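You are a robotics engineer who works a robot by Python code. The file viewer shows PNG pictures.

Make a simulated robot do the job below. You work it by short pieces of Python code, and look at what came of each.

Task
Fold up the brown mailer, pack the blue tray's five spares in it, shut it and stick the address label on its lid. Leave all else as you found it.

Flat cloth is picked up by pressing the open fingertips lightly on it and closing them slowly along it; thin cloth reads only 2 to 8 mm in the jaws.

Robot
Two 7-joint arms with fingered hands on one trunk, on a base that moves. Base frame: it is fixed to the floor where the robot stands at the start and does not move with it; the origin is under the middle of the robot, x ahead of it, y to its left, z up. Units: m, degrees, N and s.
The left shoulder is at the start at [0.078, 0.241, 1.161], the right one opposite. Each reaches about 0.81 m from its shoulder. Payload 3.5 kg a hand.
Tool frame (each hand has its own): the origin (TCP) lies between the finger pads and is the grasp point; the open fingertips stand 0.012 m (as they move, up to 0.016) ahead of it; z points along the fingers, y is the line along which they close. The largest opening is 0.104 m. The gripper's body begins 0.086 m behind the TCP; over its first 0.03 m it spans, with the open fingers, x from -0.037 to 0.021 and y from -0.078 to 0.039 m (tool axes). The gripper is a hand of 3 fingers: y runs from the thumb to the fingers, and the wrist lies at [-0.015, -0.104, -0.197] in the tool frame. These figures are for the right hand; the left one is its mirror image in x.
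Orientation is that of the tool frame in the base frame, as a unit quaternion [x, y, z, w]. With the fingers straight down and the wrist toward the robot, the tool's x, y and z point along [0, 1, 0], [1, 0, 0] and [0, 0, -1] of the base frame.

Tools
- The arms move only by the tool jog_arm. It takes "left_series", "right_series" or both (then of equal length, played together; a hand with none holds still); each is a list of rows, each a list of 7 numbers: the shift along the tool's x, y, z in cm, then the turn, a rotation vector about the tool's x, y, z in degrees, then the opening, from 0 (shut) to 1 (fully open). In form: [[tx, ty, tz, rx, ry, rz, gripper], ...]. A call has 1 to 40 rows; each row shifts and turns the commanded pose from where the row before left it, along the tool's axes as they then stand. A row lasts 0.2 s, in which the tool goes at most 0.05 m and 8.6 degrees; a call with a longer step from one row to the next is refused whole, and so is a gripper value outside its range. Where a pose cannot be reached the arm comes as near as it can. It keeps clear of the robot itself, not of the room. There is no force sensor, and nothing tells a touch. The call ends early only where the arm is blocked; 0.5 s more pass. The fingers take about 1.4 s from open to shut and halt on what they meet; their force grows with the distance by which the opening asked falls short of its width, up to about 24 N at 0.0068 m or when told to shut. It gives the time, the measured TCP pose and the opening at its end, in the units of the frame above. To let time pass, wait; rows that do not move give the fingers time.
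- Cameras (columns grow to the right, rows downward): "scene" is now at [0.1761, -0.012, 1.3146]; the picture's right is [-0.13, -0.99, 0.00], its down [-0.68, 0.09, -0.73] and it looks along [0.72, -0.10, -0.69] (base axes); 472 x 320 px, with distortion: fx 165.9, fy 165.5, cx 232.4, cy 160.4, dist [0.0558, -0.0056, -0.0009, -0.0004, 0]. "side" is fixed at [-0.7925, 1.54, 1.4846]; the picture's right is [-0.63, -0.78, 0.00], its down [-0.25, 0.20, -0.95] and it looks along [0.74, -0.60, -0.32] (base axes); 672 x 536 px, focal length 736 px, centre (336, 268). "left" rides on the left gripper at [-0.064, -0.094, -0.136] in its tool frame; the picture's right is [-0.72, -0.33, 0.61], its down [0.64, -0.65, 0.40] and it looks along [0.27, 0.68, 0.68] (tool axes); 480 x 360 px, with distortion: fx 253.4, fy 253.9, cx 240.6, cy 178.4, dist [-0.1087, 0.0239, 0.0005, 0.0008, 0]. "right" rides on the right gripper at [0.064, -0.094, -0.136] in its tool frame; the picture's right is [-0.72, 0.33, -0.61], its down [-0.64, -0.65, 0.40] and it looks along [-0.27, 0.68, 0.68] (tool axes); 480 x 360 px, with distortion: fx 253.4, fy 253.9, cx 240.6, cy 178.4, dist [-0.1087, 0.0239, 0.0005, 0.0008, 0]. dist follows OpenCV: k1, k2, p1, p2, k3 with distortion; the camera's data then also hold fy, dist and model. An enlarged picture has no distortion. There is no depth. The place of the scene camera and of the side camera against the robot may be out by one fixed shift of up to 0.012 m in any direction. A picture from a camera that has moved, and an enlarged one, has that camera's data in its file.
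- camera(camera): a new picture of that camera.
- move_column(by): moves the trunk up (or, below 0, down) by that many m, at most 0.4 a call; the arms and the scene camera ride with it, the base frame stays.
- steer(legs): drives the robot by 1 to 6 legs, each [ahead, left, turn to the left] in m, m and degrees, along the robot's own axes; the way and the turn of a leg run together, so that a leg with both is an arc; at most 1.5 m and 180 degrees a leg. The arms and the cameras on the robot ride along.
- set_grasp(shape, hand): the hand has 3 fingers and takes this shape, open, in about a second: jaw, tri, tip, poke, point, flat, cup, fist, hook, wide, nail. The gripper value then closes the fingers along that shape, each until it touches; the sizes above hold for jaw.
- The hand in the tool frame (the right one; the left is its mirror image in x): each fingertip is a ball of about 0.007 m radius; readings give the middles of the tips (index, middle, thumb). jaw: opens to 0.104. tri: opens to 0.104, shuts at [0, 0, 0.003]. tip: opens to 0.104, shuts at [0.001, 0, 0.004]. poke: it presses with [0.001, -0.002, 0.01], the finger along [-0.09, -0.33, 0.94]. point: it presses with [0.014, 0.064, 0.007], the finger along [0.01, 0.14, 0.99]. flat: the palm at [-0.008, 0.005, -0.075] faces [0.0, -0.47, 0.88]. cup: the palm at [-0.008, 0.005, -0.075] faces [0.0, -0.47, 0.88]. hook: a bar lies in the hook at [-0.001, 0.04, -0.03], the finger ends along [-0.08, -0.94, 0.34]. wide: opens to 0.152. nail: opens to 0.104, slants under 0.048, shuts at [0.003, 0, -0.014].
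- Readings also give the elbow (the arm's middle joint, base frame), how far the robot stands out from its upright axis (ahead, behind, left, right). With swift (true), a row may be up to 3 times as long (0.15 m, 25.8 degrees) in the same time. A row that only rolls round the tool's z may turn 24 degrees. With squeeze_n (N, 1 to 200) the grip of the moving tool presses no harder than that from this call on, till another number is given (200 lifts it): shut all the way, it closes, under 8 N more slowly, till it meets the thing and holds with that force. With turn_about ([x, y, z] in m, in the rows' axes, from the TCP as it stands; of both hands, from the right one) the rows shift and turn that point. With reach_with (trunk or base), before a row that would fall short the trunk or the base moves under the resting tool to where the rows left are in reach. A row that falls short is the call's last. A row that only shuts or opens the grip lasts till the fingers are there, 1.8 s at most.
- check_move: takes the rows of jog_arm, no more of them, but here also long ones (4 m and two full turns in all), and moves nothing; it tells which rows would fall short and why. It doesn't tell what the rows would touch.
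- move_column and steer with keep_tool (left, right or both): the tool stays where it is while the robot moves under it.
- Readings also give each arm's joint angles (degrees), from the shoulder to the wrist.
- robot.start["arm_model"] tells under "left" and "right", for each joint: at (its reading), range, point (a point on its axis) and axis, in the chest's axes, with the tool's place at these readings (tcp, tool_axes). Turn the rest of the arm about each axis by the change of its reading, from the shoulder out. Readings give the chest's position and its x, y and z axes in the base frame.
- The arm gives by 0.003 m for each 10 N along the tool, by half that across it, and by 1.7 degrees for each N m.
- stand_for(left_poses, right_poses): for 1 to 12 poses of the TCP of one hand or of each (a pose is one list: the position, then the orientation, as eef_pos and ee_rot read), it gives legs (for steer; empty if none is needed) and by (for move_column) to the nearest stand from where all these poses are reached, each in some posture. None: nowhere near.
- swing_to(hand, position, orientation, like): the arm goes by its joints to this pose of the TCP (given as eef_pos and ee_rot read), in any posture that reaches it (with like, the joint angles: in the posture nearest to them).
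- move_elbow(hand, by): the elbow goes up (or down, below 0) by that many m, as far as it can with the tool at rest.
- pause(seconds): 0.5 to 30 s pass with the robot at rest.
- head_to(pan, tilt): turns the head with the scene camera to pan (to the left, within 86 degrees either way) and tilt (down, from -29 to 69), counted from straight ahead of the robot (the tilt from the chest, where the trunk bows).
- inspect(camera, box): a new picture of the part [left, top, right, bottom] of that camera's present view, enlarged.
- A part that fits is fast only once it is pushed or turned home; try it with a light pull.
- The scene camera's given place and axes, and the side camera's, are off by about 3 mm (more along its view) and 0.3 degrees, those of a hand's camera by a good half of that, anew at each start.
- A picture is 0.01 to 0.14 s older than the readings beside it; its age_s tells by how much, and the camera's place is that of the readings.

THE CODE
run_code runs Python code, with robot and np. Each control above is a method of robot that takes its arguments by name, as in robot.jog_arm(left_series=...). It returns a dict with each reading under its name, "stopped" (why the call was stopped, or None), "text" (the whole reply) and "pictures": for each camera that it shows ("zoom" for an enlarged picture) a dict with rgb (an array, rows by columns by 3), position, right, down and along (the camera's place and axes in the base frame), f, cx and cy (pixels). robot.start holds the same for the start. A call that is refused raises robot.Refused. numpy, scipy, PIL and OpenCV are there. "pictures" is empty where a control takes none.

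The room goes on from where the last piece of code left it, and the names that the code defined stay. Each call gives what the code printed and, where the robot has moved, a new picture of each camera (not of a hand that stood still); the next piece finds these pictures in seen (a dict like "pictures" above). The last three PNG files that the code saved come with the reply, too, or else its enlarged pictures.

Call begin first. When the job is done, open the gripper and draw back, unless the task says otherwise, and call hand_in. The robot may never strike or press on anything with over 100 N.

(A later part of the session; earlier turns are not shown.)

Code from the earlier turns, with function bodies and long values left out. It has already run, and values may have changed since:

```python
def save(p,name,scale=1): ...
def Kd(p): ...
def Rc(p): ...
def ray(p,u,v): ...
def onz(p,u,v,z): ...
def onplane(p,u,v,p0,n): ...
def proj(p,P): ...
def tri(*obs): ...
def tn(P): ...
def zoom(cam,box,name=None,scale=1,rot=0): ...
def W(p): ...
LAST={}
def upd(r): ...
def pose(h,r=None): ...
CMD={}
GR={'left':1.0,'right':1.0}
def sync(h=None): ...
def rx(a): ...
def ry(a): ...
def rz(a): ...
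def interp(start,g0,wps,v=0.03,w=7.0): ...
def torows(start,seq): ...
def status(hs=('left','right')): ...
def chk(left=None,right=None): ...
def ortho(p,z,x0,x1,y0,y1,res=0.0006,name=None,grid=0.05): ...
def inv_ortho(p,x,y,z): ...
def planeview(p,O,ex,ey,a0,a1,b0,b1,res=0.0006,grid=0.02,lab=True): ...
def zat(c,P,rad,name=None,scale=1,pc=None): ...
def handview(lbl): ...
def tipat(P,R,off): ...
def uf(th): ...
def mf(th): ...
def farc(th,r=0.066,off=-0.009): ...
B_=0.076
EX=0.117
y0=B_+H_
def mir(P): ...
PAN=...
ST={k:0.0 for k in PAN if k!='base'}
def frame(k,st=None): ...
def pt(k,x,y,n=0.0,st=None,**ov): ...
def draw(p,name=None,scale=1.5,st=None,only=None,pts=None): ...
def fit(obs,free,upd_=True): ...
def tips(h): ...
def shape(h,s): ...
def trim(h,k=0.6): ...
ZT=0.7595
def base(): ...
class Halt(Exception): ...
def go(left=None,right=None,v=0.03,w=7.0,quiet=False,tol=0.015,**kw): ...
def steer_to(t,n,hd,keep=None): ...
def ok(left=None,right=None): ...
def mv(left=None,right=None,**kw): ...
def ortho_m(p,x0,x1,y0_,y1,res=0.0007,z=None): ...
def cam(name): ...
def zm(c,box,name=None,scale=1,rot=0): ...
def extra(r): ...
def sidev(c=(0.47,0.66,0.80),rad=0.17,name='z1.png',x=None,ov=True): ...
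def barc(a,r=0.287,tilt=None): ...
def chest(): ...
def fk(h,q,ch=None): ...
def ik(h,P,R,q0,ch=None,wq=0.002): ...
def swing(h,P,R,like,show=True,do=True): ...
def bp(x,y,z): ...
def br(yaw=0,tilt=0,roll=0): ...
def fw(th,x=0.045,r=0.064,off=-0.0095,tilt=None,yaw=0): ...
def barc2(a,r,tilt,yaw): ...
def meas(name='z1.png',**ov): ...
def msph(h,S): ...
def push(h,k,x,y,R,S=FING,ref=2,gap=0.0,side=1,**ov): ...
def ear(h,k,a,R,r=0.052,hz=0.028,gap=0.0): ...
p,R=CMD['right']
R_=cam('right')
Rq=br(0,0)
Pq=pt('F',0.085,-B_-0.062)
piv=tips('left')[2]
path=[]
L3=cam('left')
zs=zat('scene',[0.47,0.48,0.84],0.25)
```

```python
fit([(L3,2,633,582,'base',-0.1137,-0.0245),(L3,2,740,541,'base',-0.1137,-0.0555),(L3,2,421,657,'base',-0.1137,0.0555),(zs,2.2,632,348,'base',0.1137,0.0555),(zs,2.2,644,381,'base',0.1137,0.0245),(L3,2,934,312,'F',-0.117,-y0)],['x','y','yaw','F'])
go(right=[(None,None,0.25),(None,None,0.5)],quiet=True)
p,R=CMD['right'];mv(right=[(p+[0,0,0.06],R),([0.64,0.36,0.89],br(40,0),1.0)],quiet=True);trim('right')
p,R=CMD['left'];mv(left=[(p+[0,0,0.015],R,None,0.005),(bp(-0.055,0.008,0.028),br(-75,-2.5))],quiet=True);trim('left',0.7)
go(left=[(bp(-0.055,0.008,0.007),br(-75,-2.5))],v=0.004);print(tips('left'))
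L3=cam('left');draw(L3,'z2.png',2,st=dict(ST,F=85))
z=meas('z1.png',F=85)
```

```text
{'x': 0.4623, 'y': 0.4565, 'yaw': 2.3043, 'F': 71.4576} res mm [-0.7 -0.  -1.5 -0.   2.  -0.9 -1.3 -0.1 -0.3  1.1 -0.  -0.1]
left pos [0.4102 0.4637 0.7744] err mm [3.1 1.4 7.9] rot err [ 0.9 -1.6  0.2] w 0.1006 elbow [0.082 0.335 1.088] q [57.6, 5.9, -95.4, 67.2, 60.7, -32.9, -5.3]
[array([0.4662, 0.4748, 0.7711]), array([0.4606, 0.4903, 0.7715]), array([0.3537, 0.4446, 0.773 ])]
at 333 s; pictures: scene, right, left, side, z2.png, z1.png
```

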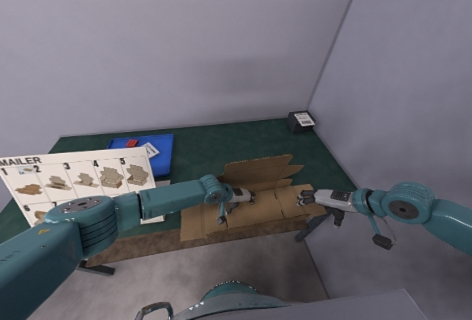

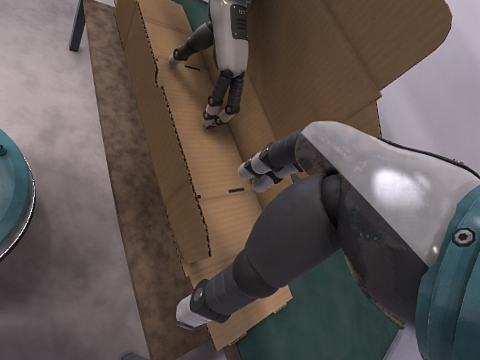

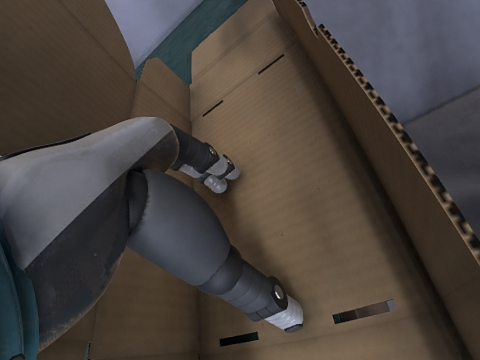

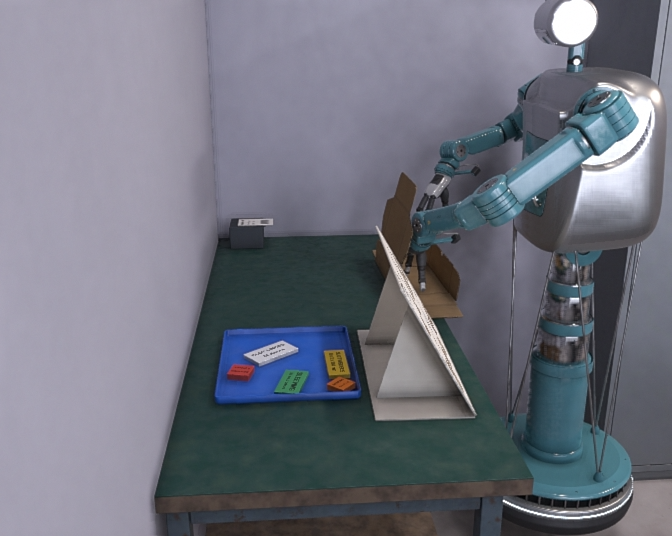

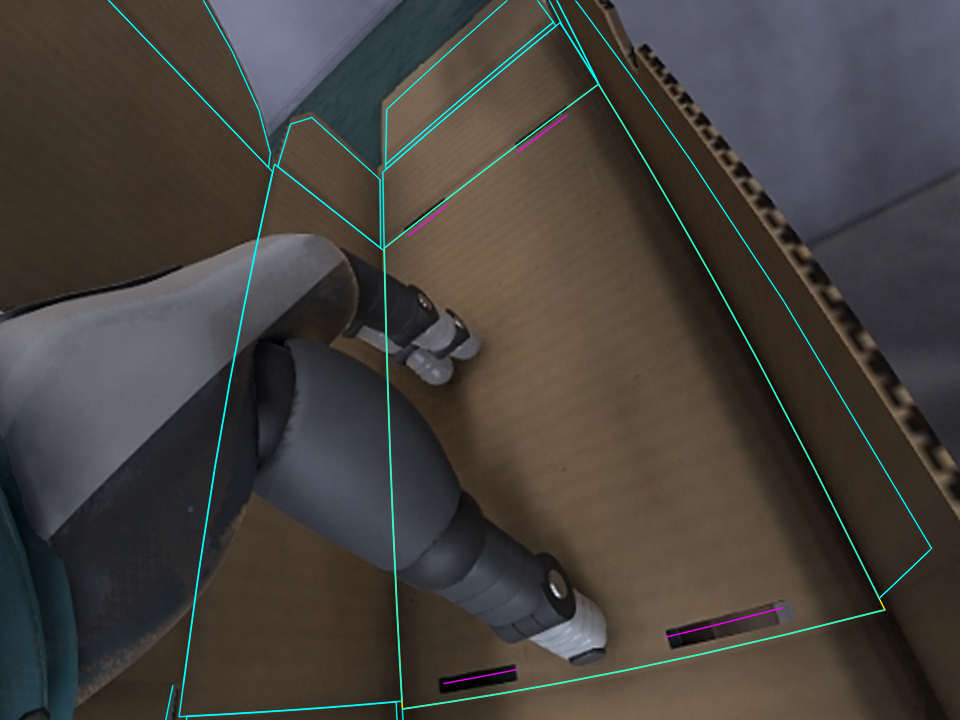

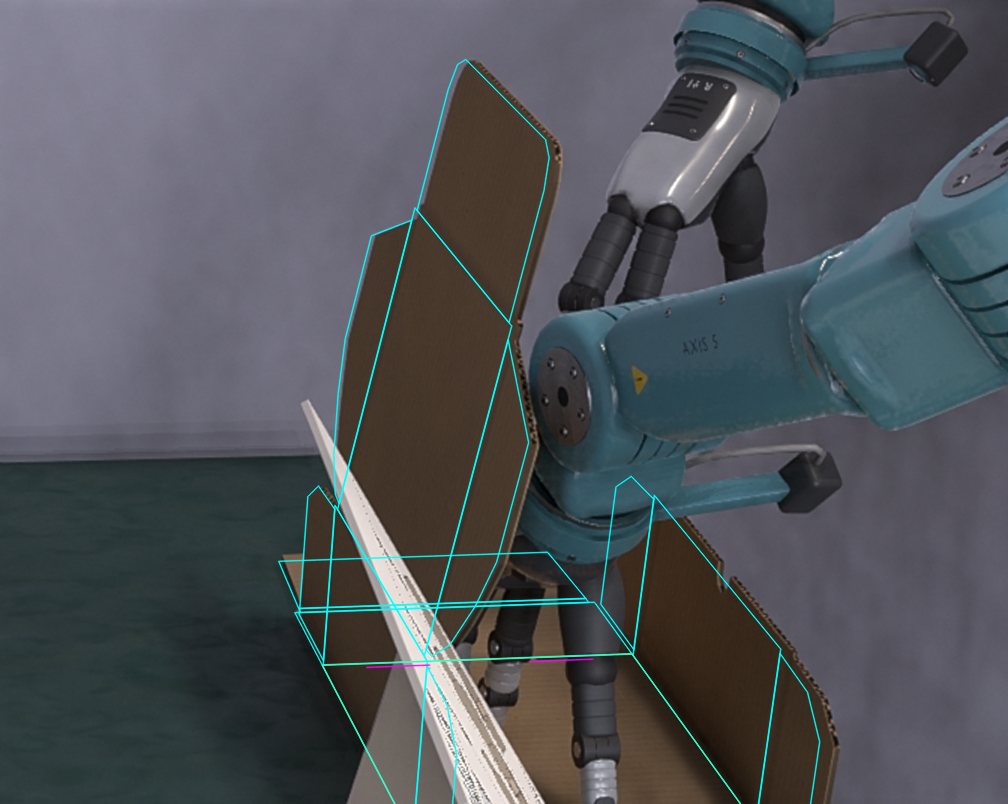

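```python
ST.update(F=79,B=93.5,L=10,yaw=2.6)
p,R=CMD['left'];go(left=[(bp(-0.055,0.008,0.0075),br(-75,-1))],v=0.004,quiet=True);print(tips('left'))
RR=br(60,0,-18)
P0,_=ear('right','FR',0,RR,r=0.056,hz=0.018,gap=0.012)
def earp(h,k,a,R,r=0.056,hz=0.018,**ov):
    sx=1 if k[1]=='R' else -1; sy=-1 if k[0]=='F' else 1
    return push(h,k,sx*(EX+r),sy*(B_+hz),R,**{k:a},**ov)
wFR=[earp('right','FR',a,br(60,0,-18*max(0.3,1-a/130)),F=82) for a in range(0,131,10)]
print([np.round(w_[0]+w_[1]@[0.006,0.058,0.003],3) for w_ in wFR[::3]])
mv(right=[(P0+[0,-0.025,0.09],RR),(P0,RR)],v=0.02);trim('right')
mv(right=wFR[:5],v=0.006)
draw(cam('left'),'z1.png',2,st=dict(ST,FR=40,F=84));draw(cam('right'),'z2.png',2,st=dict(ST,FR=40,F=84));
```

```text
[array([0.4668, 0.4739, 0.7706]), array([0.4664, 0.4926, 0.7697]), array([0.3542, 0.444 , 0.7696])]
[array([0.636, 0.361, 0.775]), array([0.637, 0.39 , 0.779]), array([0.621, 0.417, 0.784]), array([0.59 , 0.432, 0.787]), array([0.563, 0.431, 0.787])]
right pos [0.6914 0.3267 0.7771] err mm [0.9 1.9 1.2] rot err [-0.3  0.2 -0.2] w 0.0956 elbow [ 0.797 -0.004  1.106] q [-34.6, 50.8, 2.6, 107.5, 78.4, -32.1, -79.5]
right pos [0.6852 0.3752 0.7858] err mm [-1.9 -2.4  0.6] rot err [0.1 0.2 0.3] w 0.0954 elbow [0.8   0.049 1.09 ] q [-18.5, 52.4, -4.4, 101.4, 79.9, -42.0, -73.4]
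at 342 s; pictures: scene, right, side, z1.png, z2.png
```

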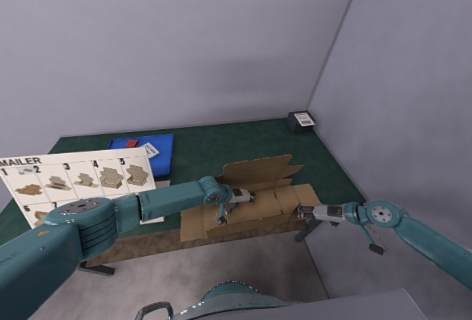

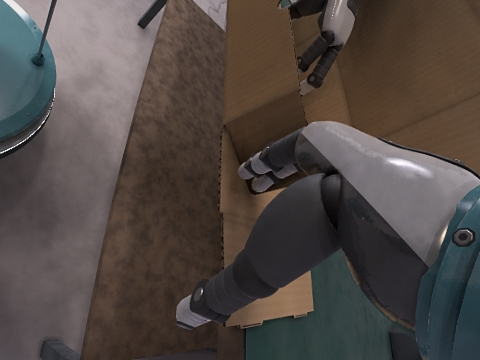

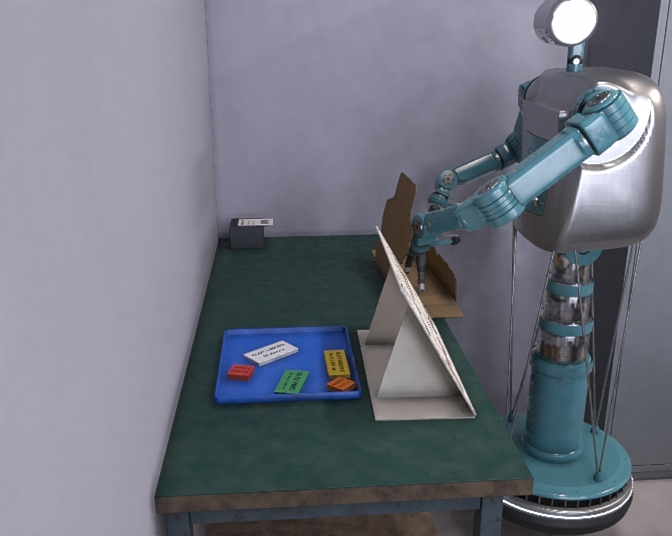

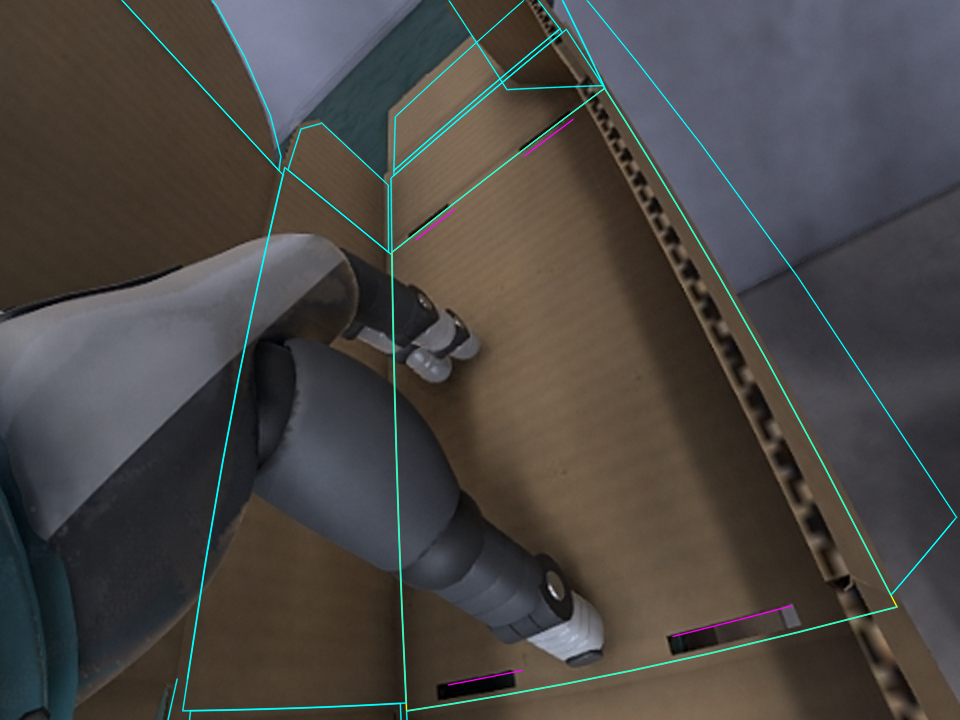

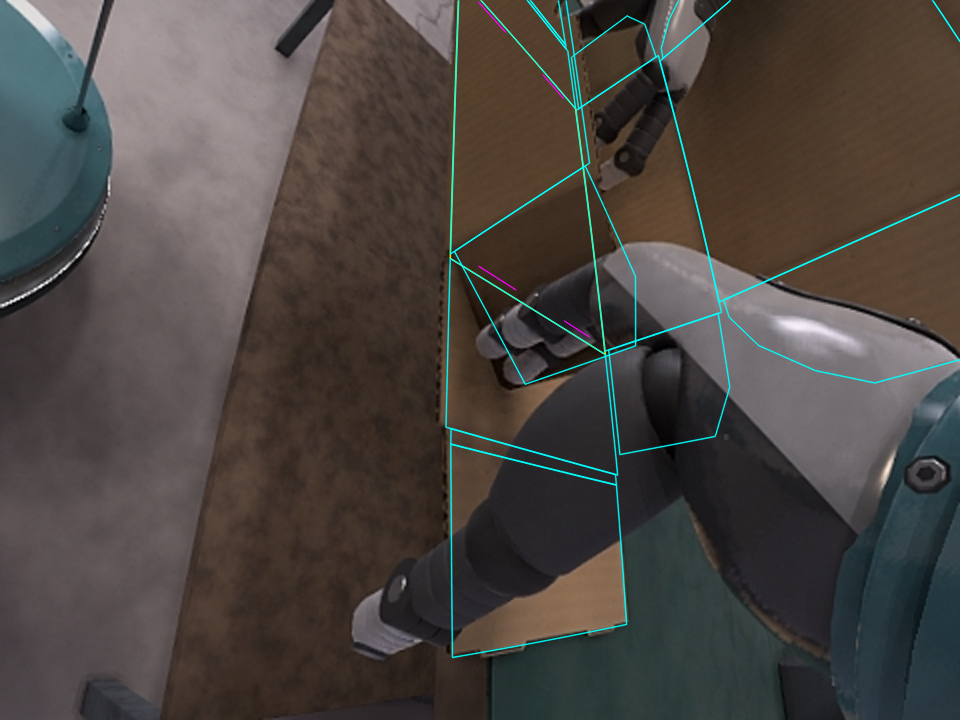

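```python
ST.update(x=0.4615,y=0.4555)
def rollF(a,s=1): return br(60*s,0,-18*s*max(0.3,1-a/130))
wFR=[earp('right','FR',a,rollF(a),r=0.053,hz=0.02+0.006*min(1,a/90),F=88) for a in range(50,131,10)]
mv(right=wFR,v=0.007)
draw(cam('left'),'z1.png',2,st=dict(ST,FR=130,F=90))
mv(right=[earp('right','FR',a,rollF(a),r=0.053,hz=0.026,F=88) for a in range(120,59,-10)],v=0.012)
draw(cam('left'),'z2.png',2,st=dict(ST,FR=90,F=90));draw(cam('right'),'z3.png',2,st=dict(ST,FR=90,F=90));
```

```text
right pos [0.6094 0.4055 0.7919] err mm [-0.4 -0.1 -0.7] rot err [ 0.  -0.  -0.2] w 0.0941 elbow [0.776 0.093 1.058] q [-2.9, 46.5, -16.0, 102.7, 68.0, -51.6, -54.9]
right pos [0.67   0.3939 0.7923] err mm [-0.3 -0.4  0.5] rot err [ 0.1 -0.1 -0.2] w 0.0955 elbow [0.8   0.069 1.084] q [-11.2, 52.1, -9.0, 100.8, 76.8, -45.7, -66.6]
at 351 s; pictures: scene, right, side, z1.png, z2.png, z3.png
```

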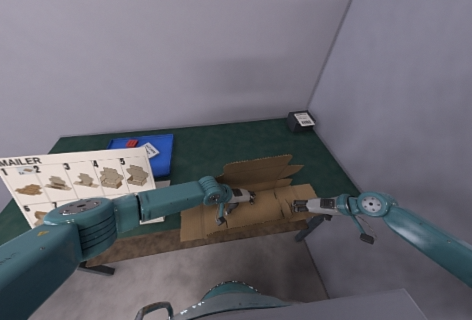

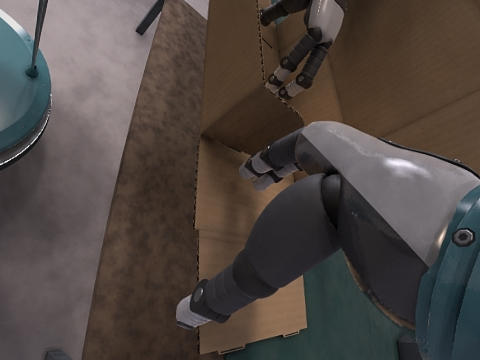

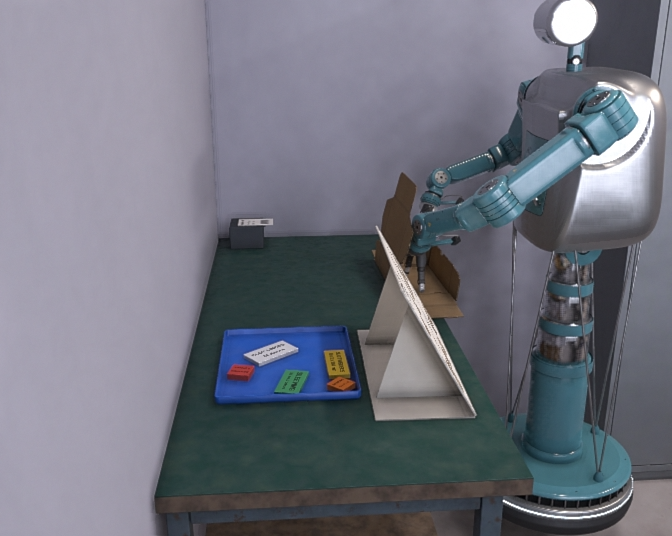

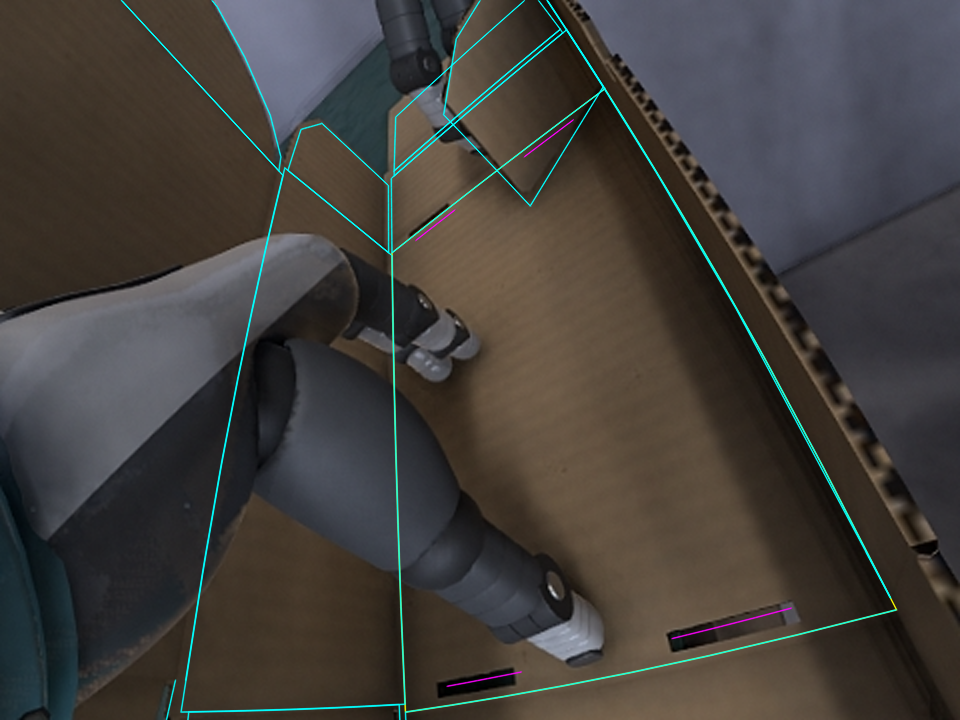

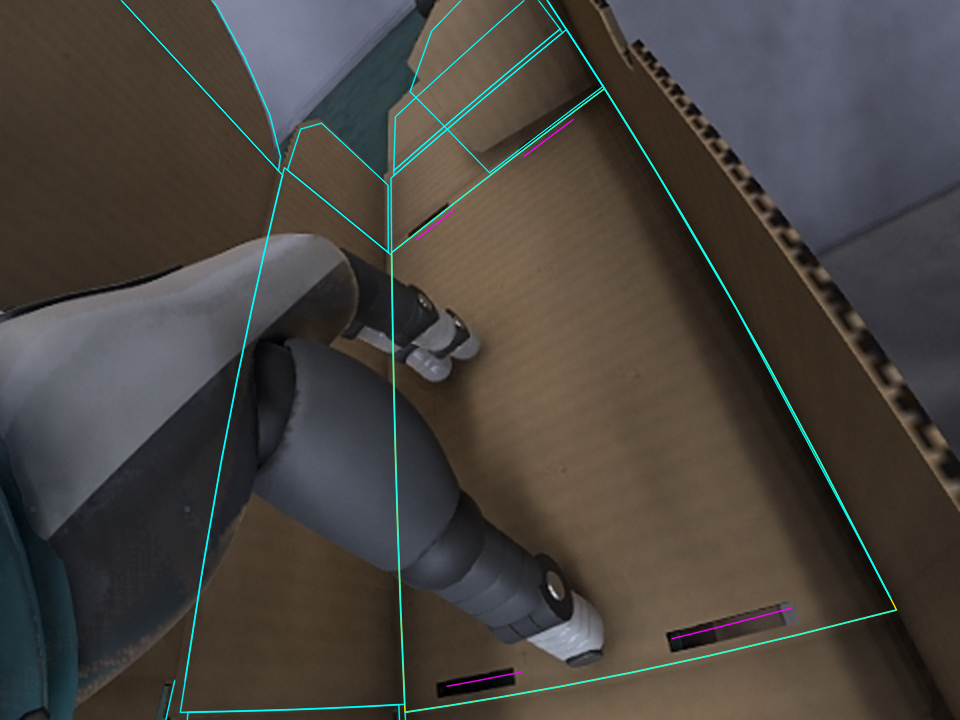

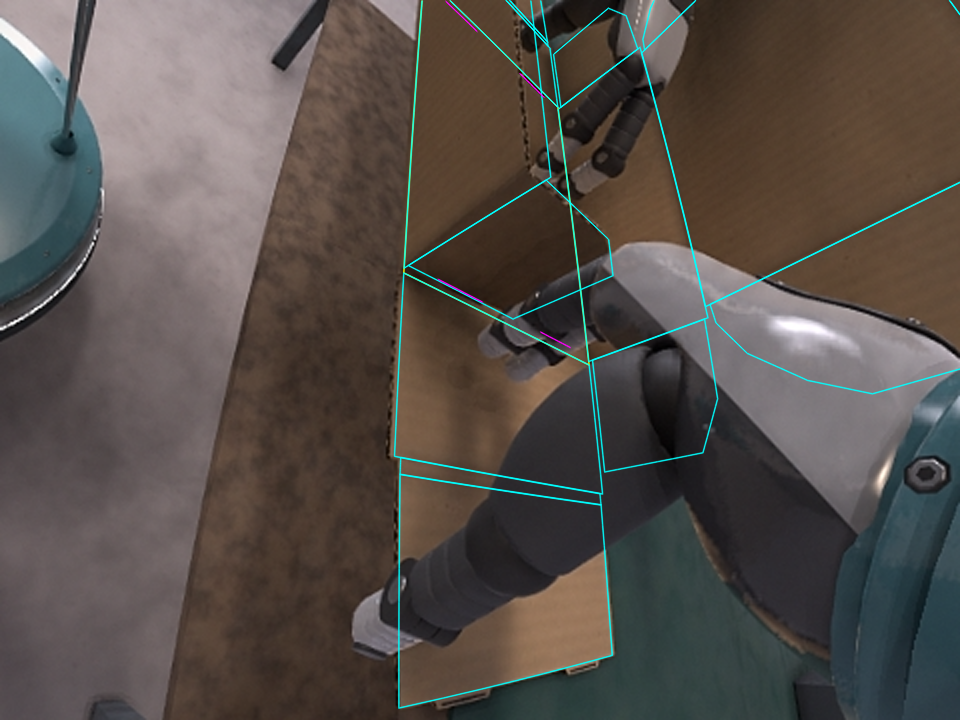

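```python
ST.update(FR=90,F=80)
RP=br(35,40)
def lidpush(Bv,Lv,gap=0.0): return push('right','L',0.075,y0+0.075,RP,side=-1,gap=gap,B=Bv,L=Lv)
p,R=CMD['right']
P0,_=lidpush(93.5,10,0.015)
w=[lidpush(90,8),lidpush(80,5),lidpush(70,3),lidpush(60,2)]
mv(right=[(p+[0.02,0,0.09],R),([0.63,0.42,0.91],RP),(P0,RP)],v=0.02,quiet=True);trim('right')
mv(right=w,v=0.008)
z=meas('z1.png',B=60,L=2)
mv(right=w[::-1][1:]+[(P0,RP)],v=0.006)
z=meas('z2.png',B=78,L=7)
```

```text
right pos [0.5572 0.5594 0.8685] err mm [ 0.4  0.  -0.9] rot err [-0.1 -0.   0.2] w 0.0952 elbow [0.689 0.128 0.996] q [6.0, 24.6, -2.8, 85.8, 97.9, -37.8, -78.8]
right pos [0.5612 0.4439 0.8739] err mm [-0.9 -1.2  0.4] rot err [0.  0.2 0. ] w 0.0951 elbow [0.697 0.016 1.011] q [-18.2, 25.7, 6.0, 106.2, 102.0, -36.2, -81.7]
at 367 s; pictures: scene, right, side, z1.png, z2.png
```

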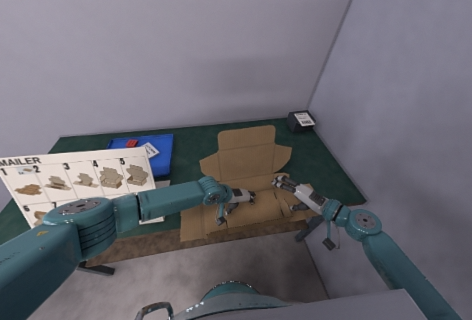

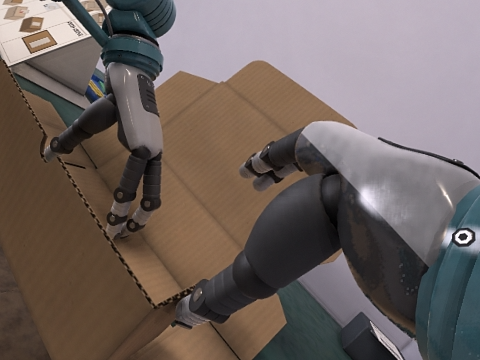

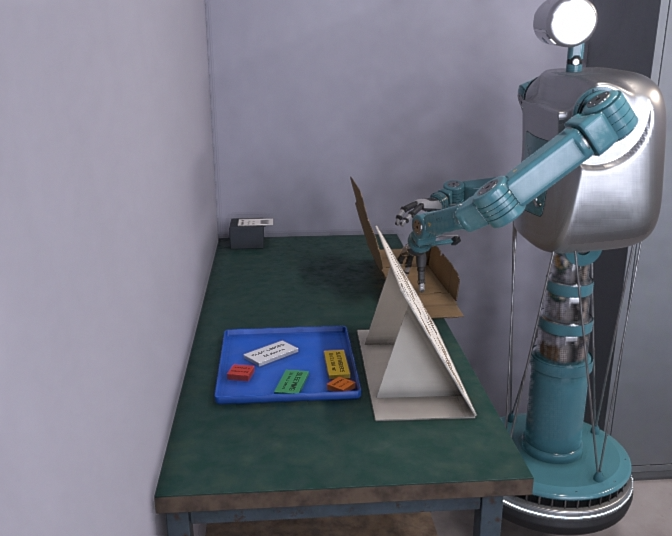

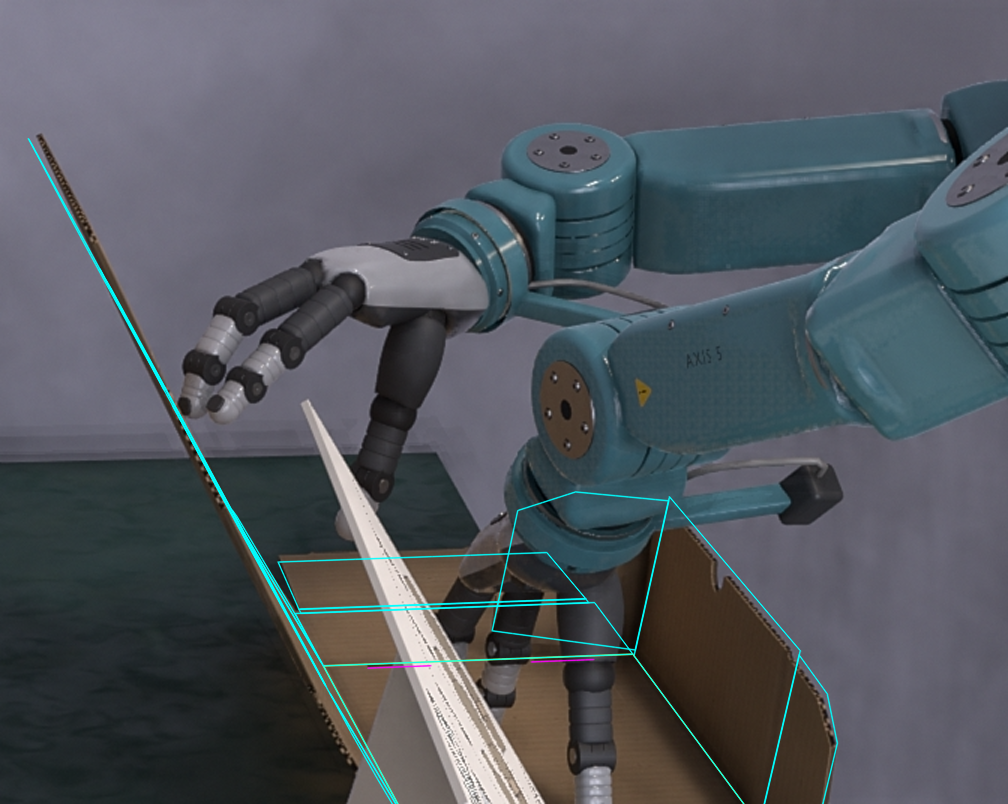

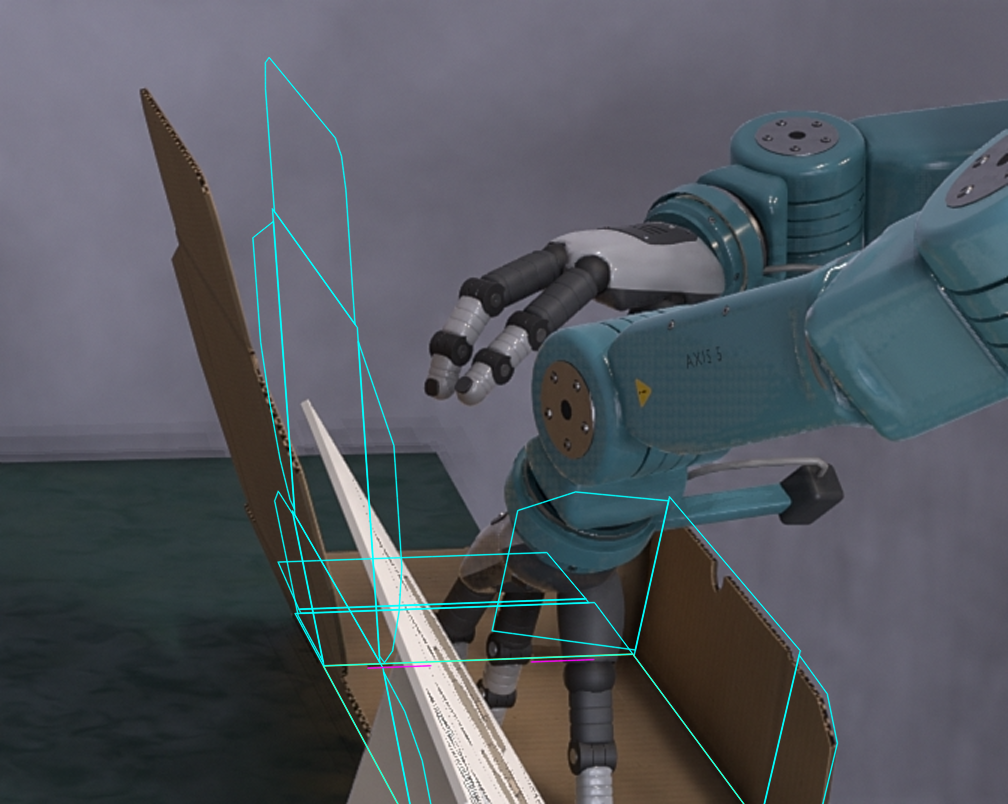

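```python
ST.update(B=66,L=8)
JAW={1.0:dict(th=[(0,-6.0,-0.2),(0,-5.2,2.2),(0.2,-4.1,5.6),(0.5,-2.9,9.0)],ix=[(0.6,5.8,-0.3),(0.7,5.3,1.6),(0.8,4.5,4.0),(0.8,2.6,8.0)],md=[(-1.1,5.9,-0.4),(-1.2,6.3,1.3),(-1.3,6.1,4.1),(-1.5,3.2,8.2)]),
0.4:dict(th=[(0,-2.55,-0.2),(0,-3.6,2.0),(0.2,-4.2,5.5),(0.5,-3.1,9.0)],ix=[(0.6,2.5,-0.3),(0.7,3.3,1.5),(0.8,4.0,3.9),(0.8,2.6,8.0)],md=[(-1.1,2.7,-0.35),(-1.2,3.9,0.7),(-1.3,5.0,3.4),(-1.5,3.2,8.2)]),
0.0:dict(th=[(0,-0.7,-0.3),(0,-1.4,2.0),(0.2,-2.6,5.4),(0.5,-2.3,9.0)],ix=[(0.6,0.5,-0.4),(0.7,1.8,1.5),(0.8,2.7,3.9),(0.8,2.6,8.0)],md=[(-1.1,0.5,-0.35),(-1.2,2.2,0.6),(-1.3,3.8,3.0),(-1.5,3.2,8.2)])}
RAD=dict(th=[0.8,0.9,1.15,1.6],ix=[0.75,0.9,0.95,1.2],md=[0.75,0.9,0.95,1.2])
def handspheres(h,g):
    a,b=(0.4,1.0) if g>=0.4 else (0.0,0.4);s=(g-a)/(b-a);out=[]
    for f in('th','ix','md'):
        J=(1-s)*np.array(JAW[a][f])+s*np.array(JAW[b][f])
        for i in range(3):
            for u in (0,0.33,0.66): out.append((f+str(i),J[i]+(J[i+1]-J[i])*u,RAD[f][i]+(RAD[f][i+1]-RAD[f][i])*u*0.7))
    for u in np.linspace(0,1,6):
        for x in(-1.3,0.8): out.append(('palm',np.array([x,2.3-7.5*u,8.9+3.6*u]),1.5+0.6*u))
    out+=[('cuff',np.array([-1.0,-6.5,14.5]),4.0),('wrist',np.array([-1.5,-10.4,19.7]),5.0),('cam',np.array([6.6,-10.0,14.2]),2.0)]
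    nm=[o[0] for o in out];C=np.array([o[1] for o in out])*np.array([-0.01 if h=='left' else 0.01,0.01,-0.01]);r=np.array([o[2] for o in out])*0.01
    return nm,C,r
def polydist(Q,poly):
    poly=np.array(poly);d=np.full(len(Q),1e9);ins=np.zeros(len(Q),bool)
    for a,b in zip(poly,np.roll(poly,-1,0)):
        e=b-a;t=np.clip((Q[:,:2]-a)@e/(e@e),0,1);d=np.minimum(d,np.linalg.norm(Q[:,:2]-a-t[:,None]*e,axis=1))
        if a[1]!=b[1]: ins^=((a[1]>Q[:,1])!=(b[1]>Q[:,1]))&(Q[:,0]<a[0]+(Q[:,1]-a[1])*e[0]/e[1])
    d[ins]=0;return np.hypot(d,Q[:,2])
SIGN=(np.array([0,0.462,0.762]),np.array([0,0.603,1.025]))
def clear(h,P,R,g,st=None,thr=0.006,skip=()):
    nm,C,r=handspheres(h,g);X=P+C@R.T;res={}
    for k,(par,hp,ax,poly) in PAN.items():
        if k in skip: continue
        Rk,o=frame(k,st);d=polydist((X-o)@Rk,poly)-r-0.0015;i=d.argmin();res[k]=(d[i],nm[i])
    d=np.hypot(np.maximum(0,0.421-X[:,1]),np.maximum(0,X[:,2]-ZT))-r;i=d.argmin();res['table']=(d[i],nm[i])
    u=SIGN[1]-SIGN[0];L=np.linalg.norm(u);u=u/L;Q=np.stack([X[:,0],(X-SIGN[0])@u,(X-SIGN[0])@np.cross([1,0,0],u)],1)
    d=polydist(Q,[(-0.33,0),(0.112,0),(0.112,L),(-0.33,L)])-r-0.012;i=d.argmin();res['sign']=(d[i],nm[i])
    d=0.935-X[:,0]-r;i=d.argmin();res['wall']=(d[i],nm[i])
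    return {k:(round(v[0]*1000,1),v[1]) for k,v in res.items() if v[0]<thr}
def sweep(h,wps,sts=None,thr=0.006,skip=()):
    """clearance along a path; sts: per-waypoint state overrides (checked at waypoints only)"""
    if sts is None:
        worst={}
        for j,(p,R,g) in enumerate(interp(CMD[h],GR[h],[w_[:3] for w_ in wps],0.01,4)):
            for k,v in clear(h,p,R,g,thr=thr,skip=skip).items():
                if k not in worst or v[0]<worst[k][0]: worst[k]=(float(v[0]),v[1],j)
        print('sweep',h,worst);return worst
    g=GR[h]
    for w_,s in zip(wps,sts):
        if len(w_)>2 and w_[2] is not None: g=w_[2]
        print({k:round(v) for k,v in s.items()},{k:(float(v[0]),v[1]) for k,v in clear(h,w_[0],w_[1],g,dict(ST,**s),thr,skip).items()})
def rollB(a,s=1): return br(60*s,4,15*s*max(0.0,1-a/70))
As=list(range(0,131,10));Bs=[66+min(1,a/30)*12 for a in As]
wBR=[earp('right','BR',a,rollB(a),r=0.053,hz=0.024,B=b) for a,b in zip(As,Bs)]
sweep('right',wBR,[dict(BR=a,B=b) for a,b in zip(As,Bs)],thr=0.008)
P0,R0=push('right','BR',EX+0.056,B_+0.026,rollB(0),gap=0.012)
pre=[([0.62,0.43,0.90],br(50,15)),(bp(0.27,0.03,0.13),R0),(P0+[0.05,0,0.03],R0),(P0+[0.045,0,0],R0),(P0,R0)]
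sweep('right',pre);ok(right=pre+wBR)
```

```text
{'BR': 0, 'B': 66} {'BR': (-10.9, 'ix2'), 'R3': (-3.7, 'th0'), 'table': (-0.2, 'th0')}
{'BR': 10, 'B': 70} {'BR': (-8.3, 'ix2'), 'R3': (2.2, 'th0'), 'table': (5.7, 'th0')}
{'BR': 20, 'B': 74} {'BR': (-5.6, 'ix2'), 'R3': (6.7, 'th0')}
{'BR': 30, 'B': 78} {'BR': (-2.8, 'ix2')}
{'BR': 40, 'B': 78} {'BR': (-1.4, 'ix1')}
{'BR': 50, 'B': 78} {'BR': (-0.9, 'ix1')}
{'BR': 60, 'B': 78} {'BR': (-0.5, 'ix1')}
{'BR': 70, 'B': 78} {'BR': (0.0, 'ix0')}
{'BR': 80, 'B': 78} {'BR': (-0.0, 'ix0')}
{'BR': 90, 'B': 78} {'BR': (-0.0, 'ix0')}
{'BR': 100, 'B': 78} {'BR': (0.0, 'ix0')}
{'BR': 110, 'B': 78} {'BR': (0.2, 'md1')}
{'BR': 120, 'B': 78} {'BR': (0.0, 'md1')}
{'BR': 130, 'B': 78} {'BR': (-0.2, 'md1')}
sweep right {'table': (-3.3, 'th0', 35), 'R3': (-6.8, 'th0', 39), 'BR': (1.1, 'ix2', 40)}
22 rows: right hand would fall short: row 6, 7, 8, 9, 10 (row 6: the arm is stretched; short by 0.054 m and 0.0 degrees; another posture of the arm reaches the last pose; with reach_with the robot looks for a place from which the rows are in reach)
at 369 s; pictures: scene, side
```

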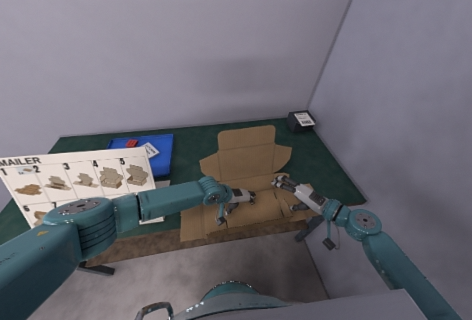

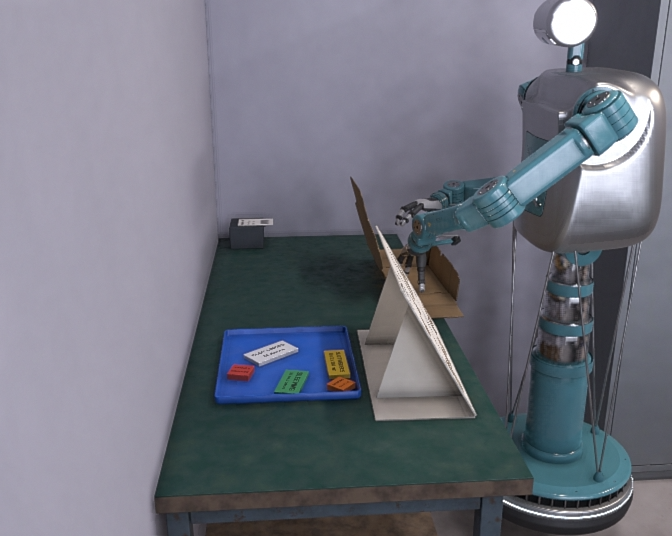

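```python
mv(right=[([0.64,0.44,0.91],br(50,15))],quiet=True)
cl=CMD['left'];pl=pose('left')[0]
steer_to(0.33,0.10,0,'both')
upd(robot.move_column(by=-0.03,keep_tool='both'));print(LAST['stopped'],extra(LAST),chest()[0]);sync()
print(pose('left')[0]-pl,tips('left'))
def rollB(a,s=1): return br(58*s,0,14*s*max(0.0,1-a/70))
Bs=[74+min(1,a/30)*8 for a in As]
wBR=[earp('right','BR',a,rollB(a),r=0.053,hz=0.028,B=b) for a,b in zip(As,Bs)]
sweep('right',wBR,[dict(BR=a,B=b) for a,b in zip(As,Bs)],thr=0.008)
P0,R0=push('right','BR',EX+0.056,B_+0.03,rollB(0),gap=0.016)
pre=[(bp(0.28,0.03,0.12),R0),(P0+[0.05,0,0.03],R0),(P0+[0.045,0,0],R0),(P0,R0)]
sweep('right',pre);ok(right=pre+wBR)
```

```text
base [0.3288 0.0981 0.1   ] None []
None [] [0.3312 0.1326 1.2467]
[-0.0005  0.      0.0016] [array([0.4668, 0.4762, 0.7728]), array([0.4641, 0.4936, 0.7709]), array([0.3548, 0.4469, 0.7708])]
{'BR': 0, 'B': 74} {'BR': (-7.7, 'ix2')}
{'BR': 10, 'B': 77} {'BR': (-5.4, 'ix2')}
{'BR': 20, 'B': 79} {'BR': (-3.1, 'ix2')}
{'BR': 30, 'B': 82} {'BR': (-1.8, 'ix1')}
{'BR': 40, 'B': 82} {'BR': (-1.2, 'ix1')}
{'BR': 50, 'B': 82} {'BR': (-0.9, 'ix1')}
{'BR': 60, 'B': 82} {'BR': (-0.8, 'ix1')}
{'BR': 70, 'B': 82} {'BR': (-0.1, 'ix1')}
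{'BR': 80, 'B': 82} {'BR': (-0.0, 'ix0')}
{'BR': 90, 'B': 82} {'BR': (0.0, 'ix0')}
{'BR': 100, 'B': 82} {'BR': (-0.0, 'ix0')}
{'BR': 110, 'B': 82} {'BR': (0.2, 'md1')}
{'BR': 120, 'B': 82} {'BR': (0.0, 'md1')}
{'BR': 130, 'B': 82} {'BR': (-0.1, 'md1')}
sweep right {'table': (2.9, 'md0', 25), 'R3': (3.5, 'th0', 29), 'BR': (5.0, 'ix2', 30)}
at 377 s; pictures: scene, right, side
```

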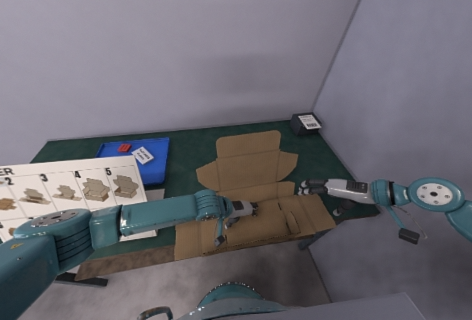

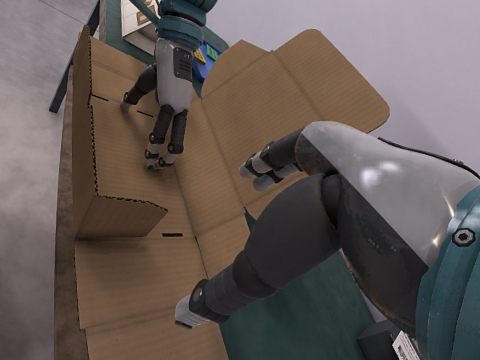

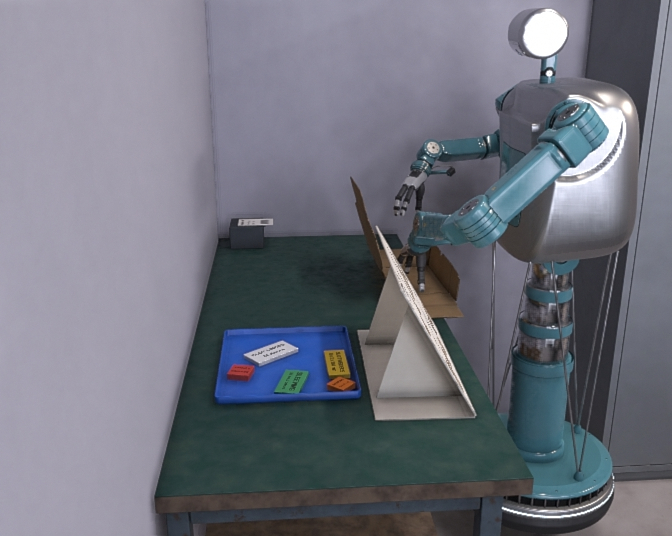

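```python
def hold(h,P,R,lift=True,depth=0.0065):
    if lift:
        p,Rr=CMD[h];go(**{h:[(p+[0,0,0.014],Rr)]},v=0.005,quiet=True)
    up=np.array([P[0],P[1],ZT+0.028]);mv(**{h:[(up,R)]},quiet=True);trim(h,0.8)
    go(**{h:[(np.array([P[0],P[1],0.7745-depth]),R)]},v=0.004,quiet=True);print('tips z',np.round([t[2] for t in tips(h)],4),'err',np.round((pose(h)[0]-CMD[h][0])*1000,1))
hold('left',bp(-0.055,0.008,0),br(-75,-1))
pre=[(bp(0.28,0.03,0.12),R0),(P0+[0.05,0,0.03],R0),(P0+[0.045,0,0.002],R0),(P0+[0,0,0.002],R0)]
mv(right=pre,v=0.02);trim('right')
draw(cam('right'),'z1.png',2,pts=tips('right'))
mv(right=wBR[:5],v=0.006)
draw(cam('left'),'z2.png',2,st=dict(ST,BR=40,B=82));z=meas('z3.png',B=82,BR=40)
```

```text
tips z [0.7715 0.7719 0.7714] err [0.9 1.1 6. ]
right pos [0.68   0.5568 0.7776] err mm [ 1.2 -1.4 -0.9] rot err [ 0.  -0.3  0.2] w 0.0951 elbow [0.751 0.297 1.047] q [35.8, 39.1, -25.7, 53.8, 86.7, -76.6, -71.6]
right pos [0.6786 0.4919 0.7957] err mm [ 0.8 -0.6 -0.1] rot err [ 0.2  0.2 -0.3] w 0.0939 elbow [0.807 0.202 1.06 ] q [11.6, 53.3, -18.4, 87.7, 89.2, -63.2, -61.1]
at 391 s; pictures: scene, right, left, side, z1.png, z2.png, z3.png
```

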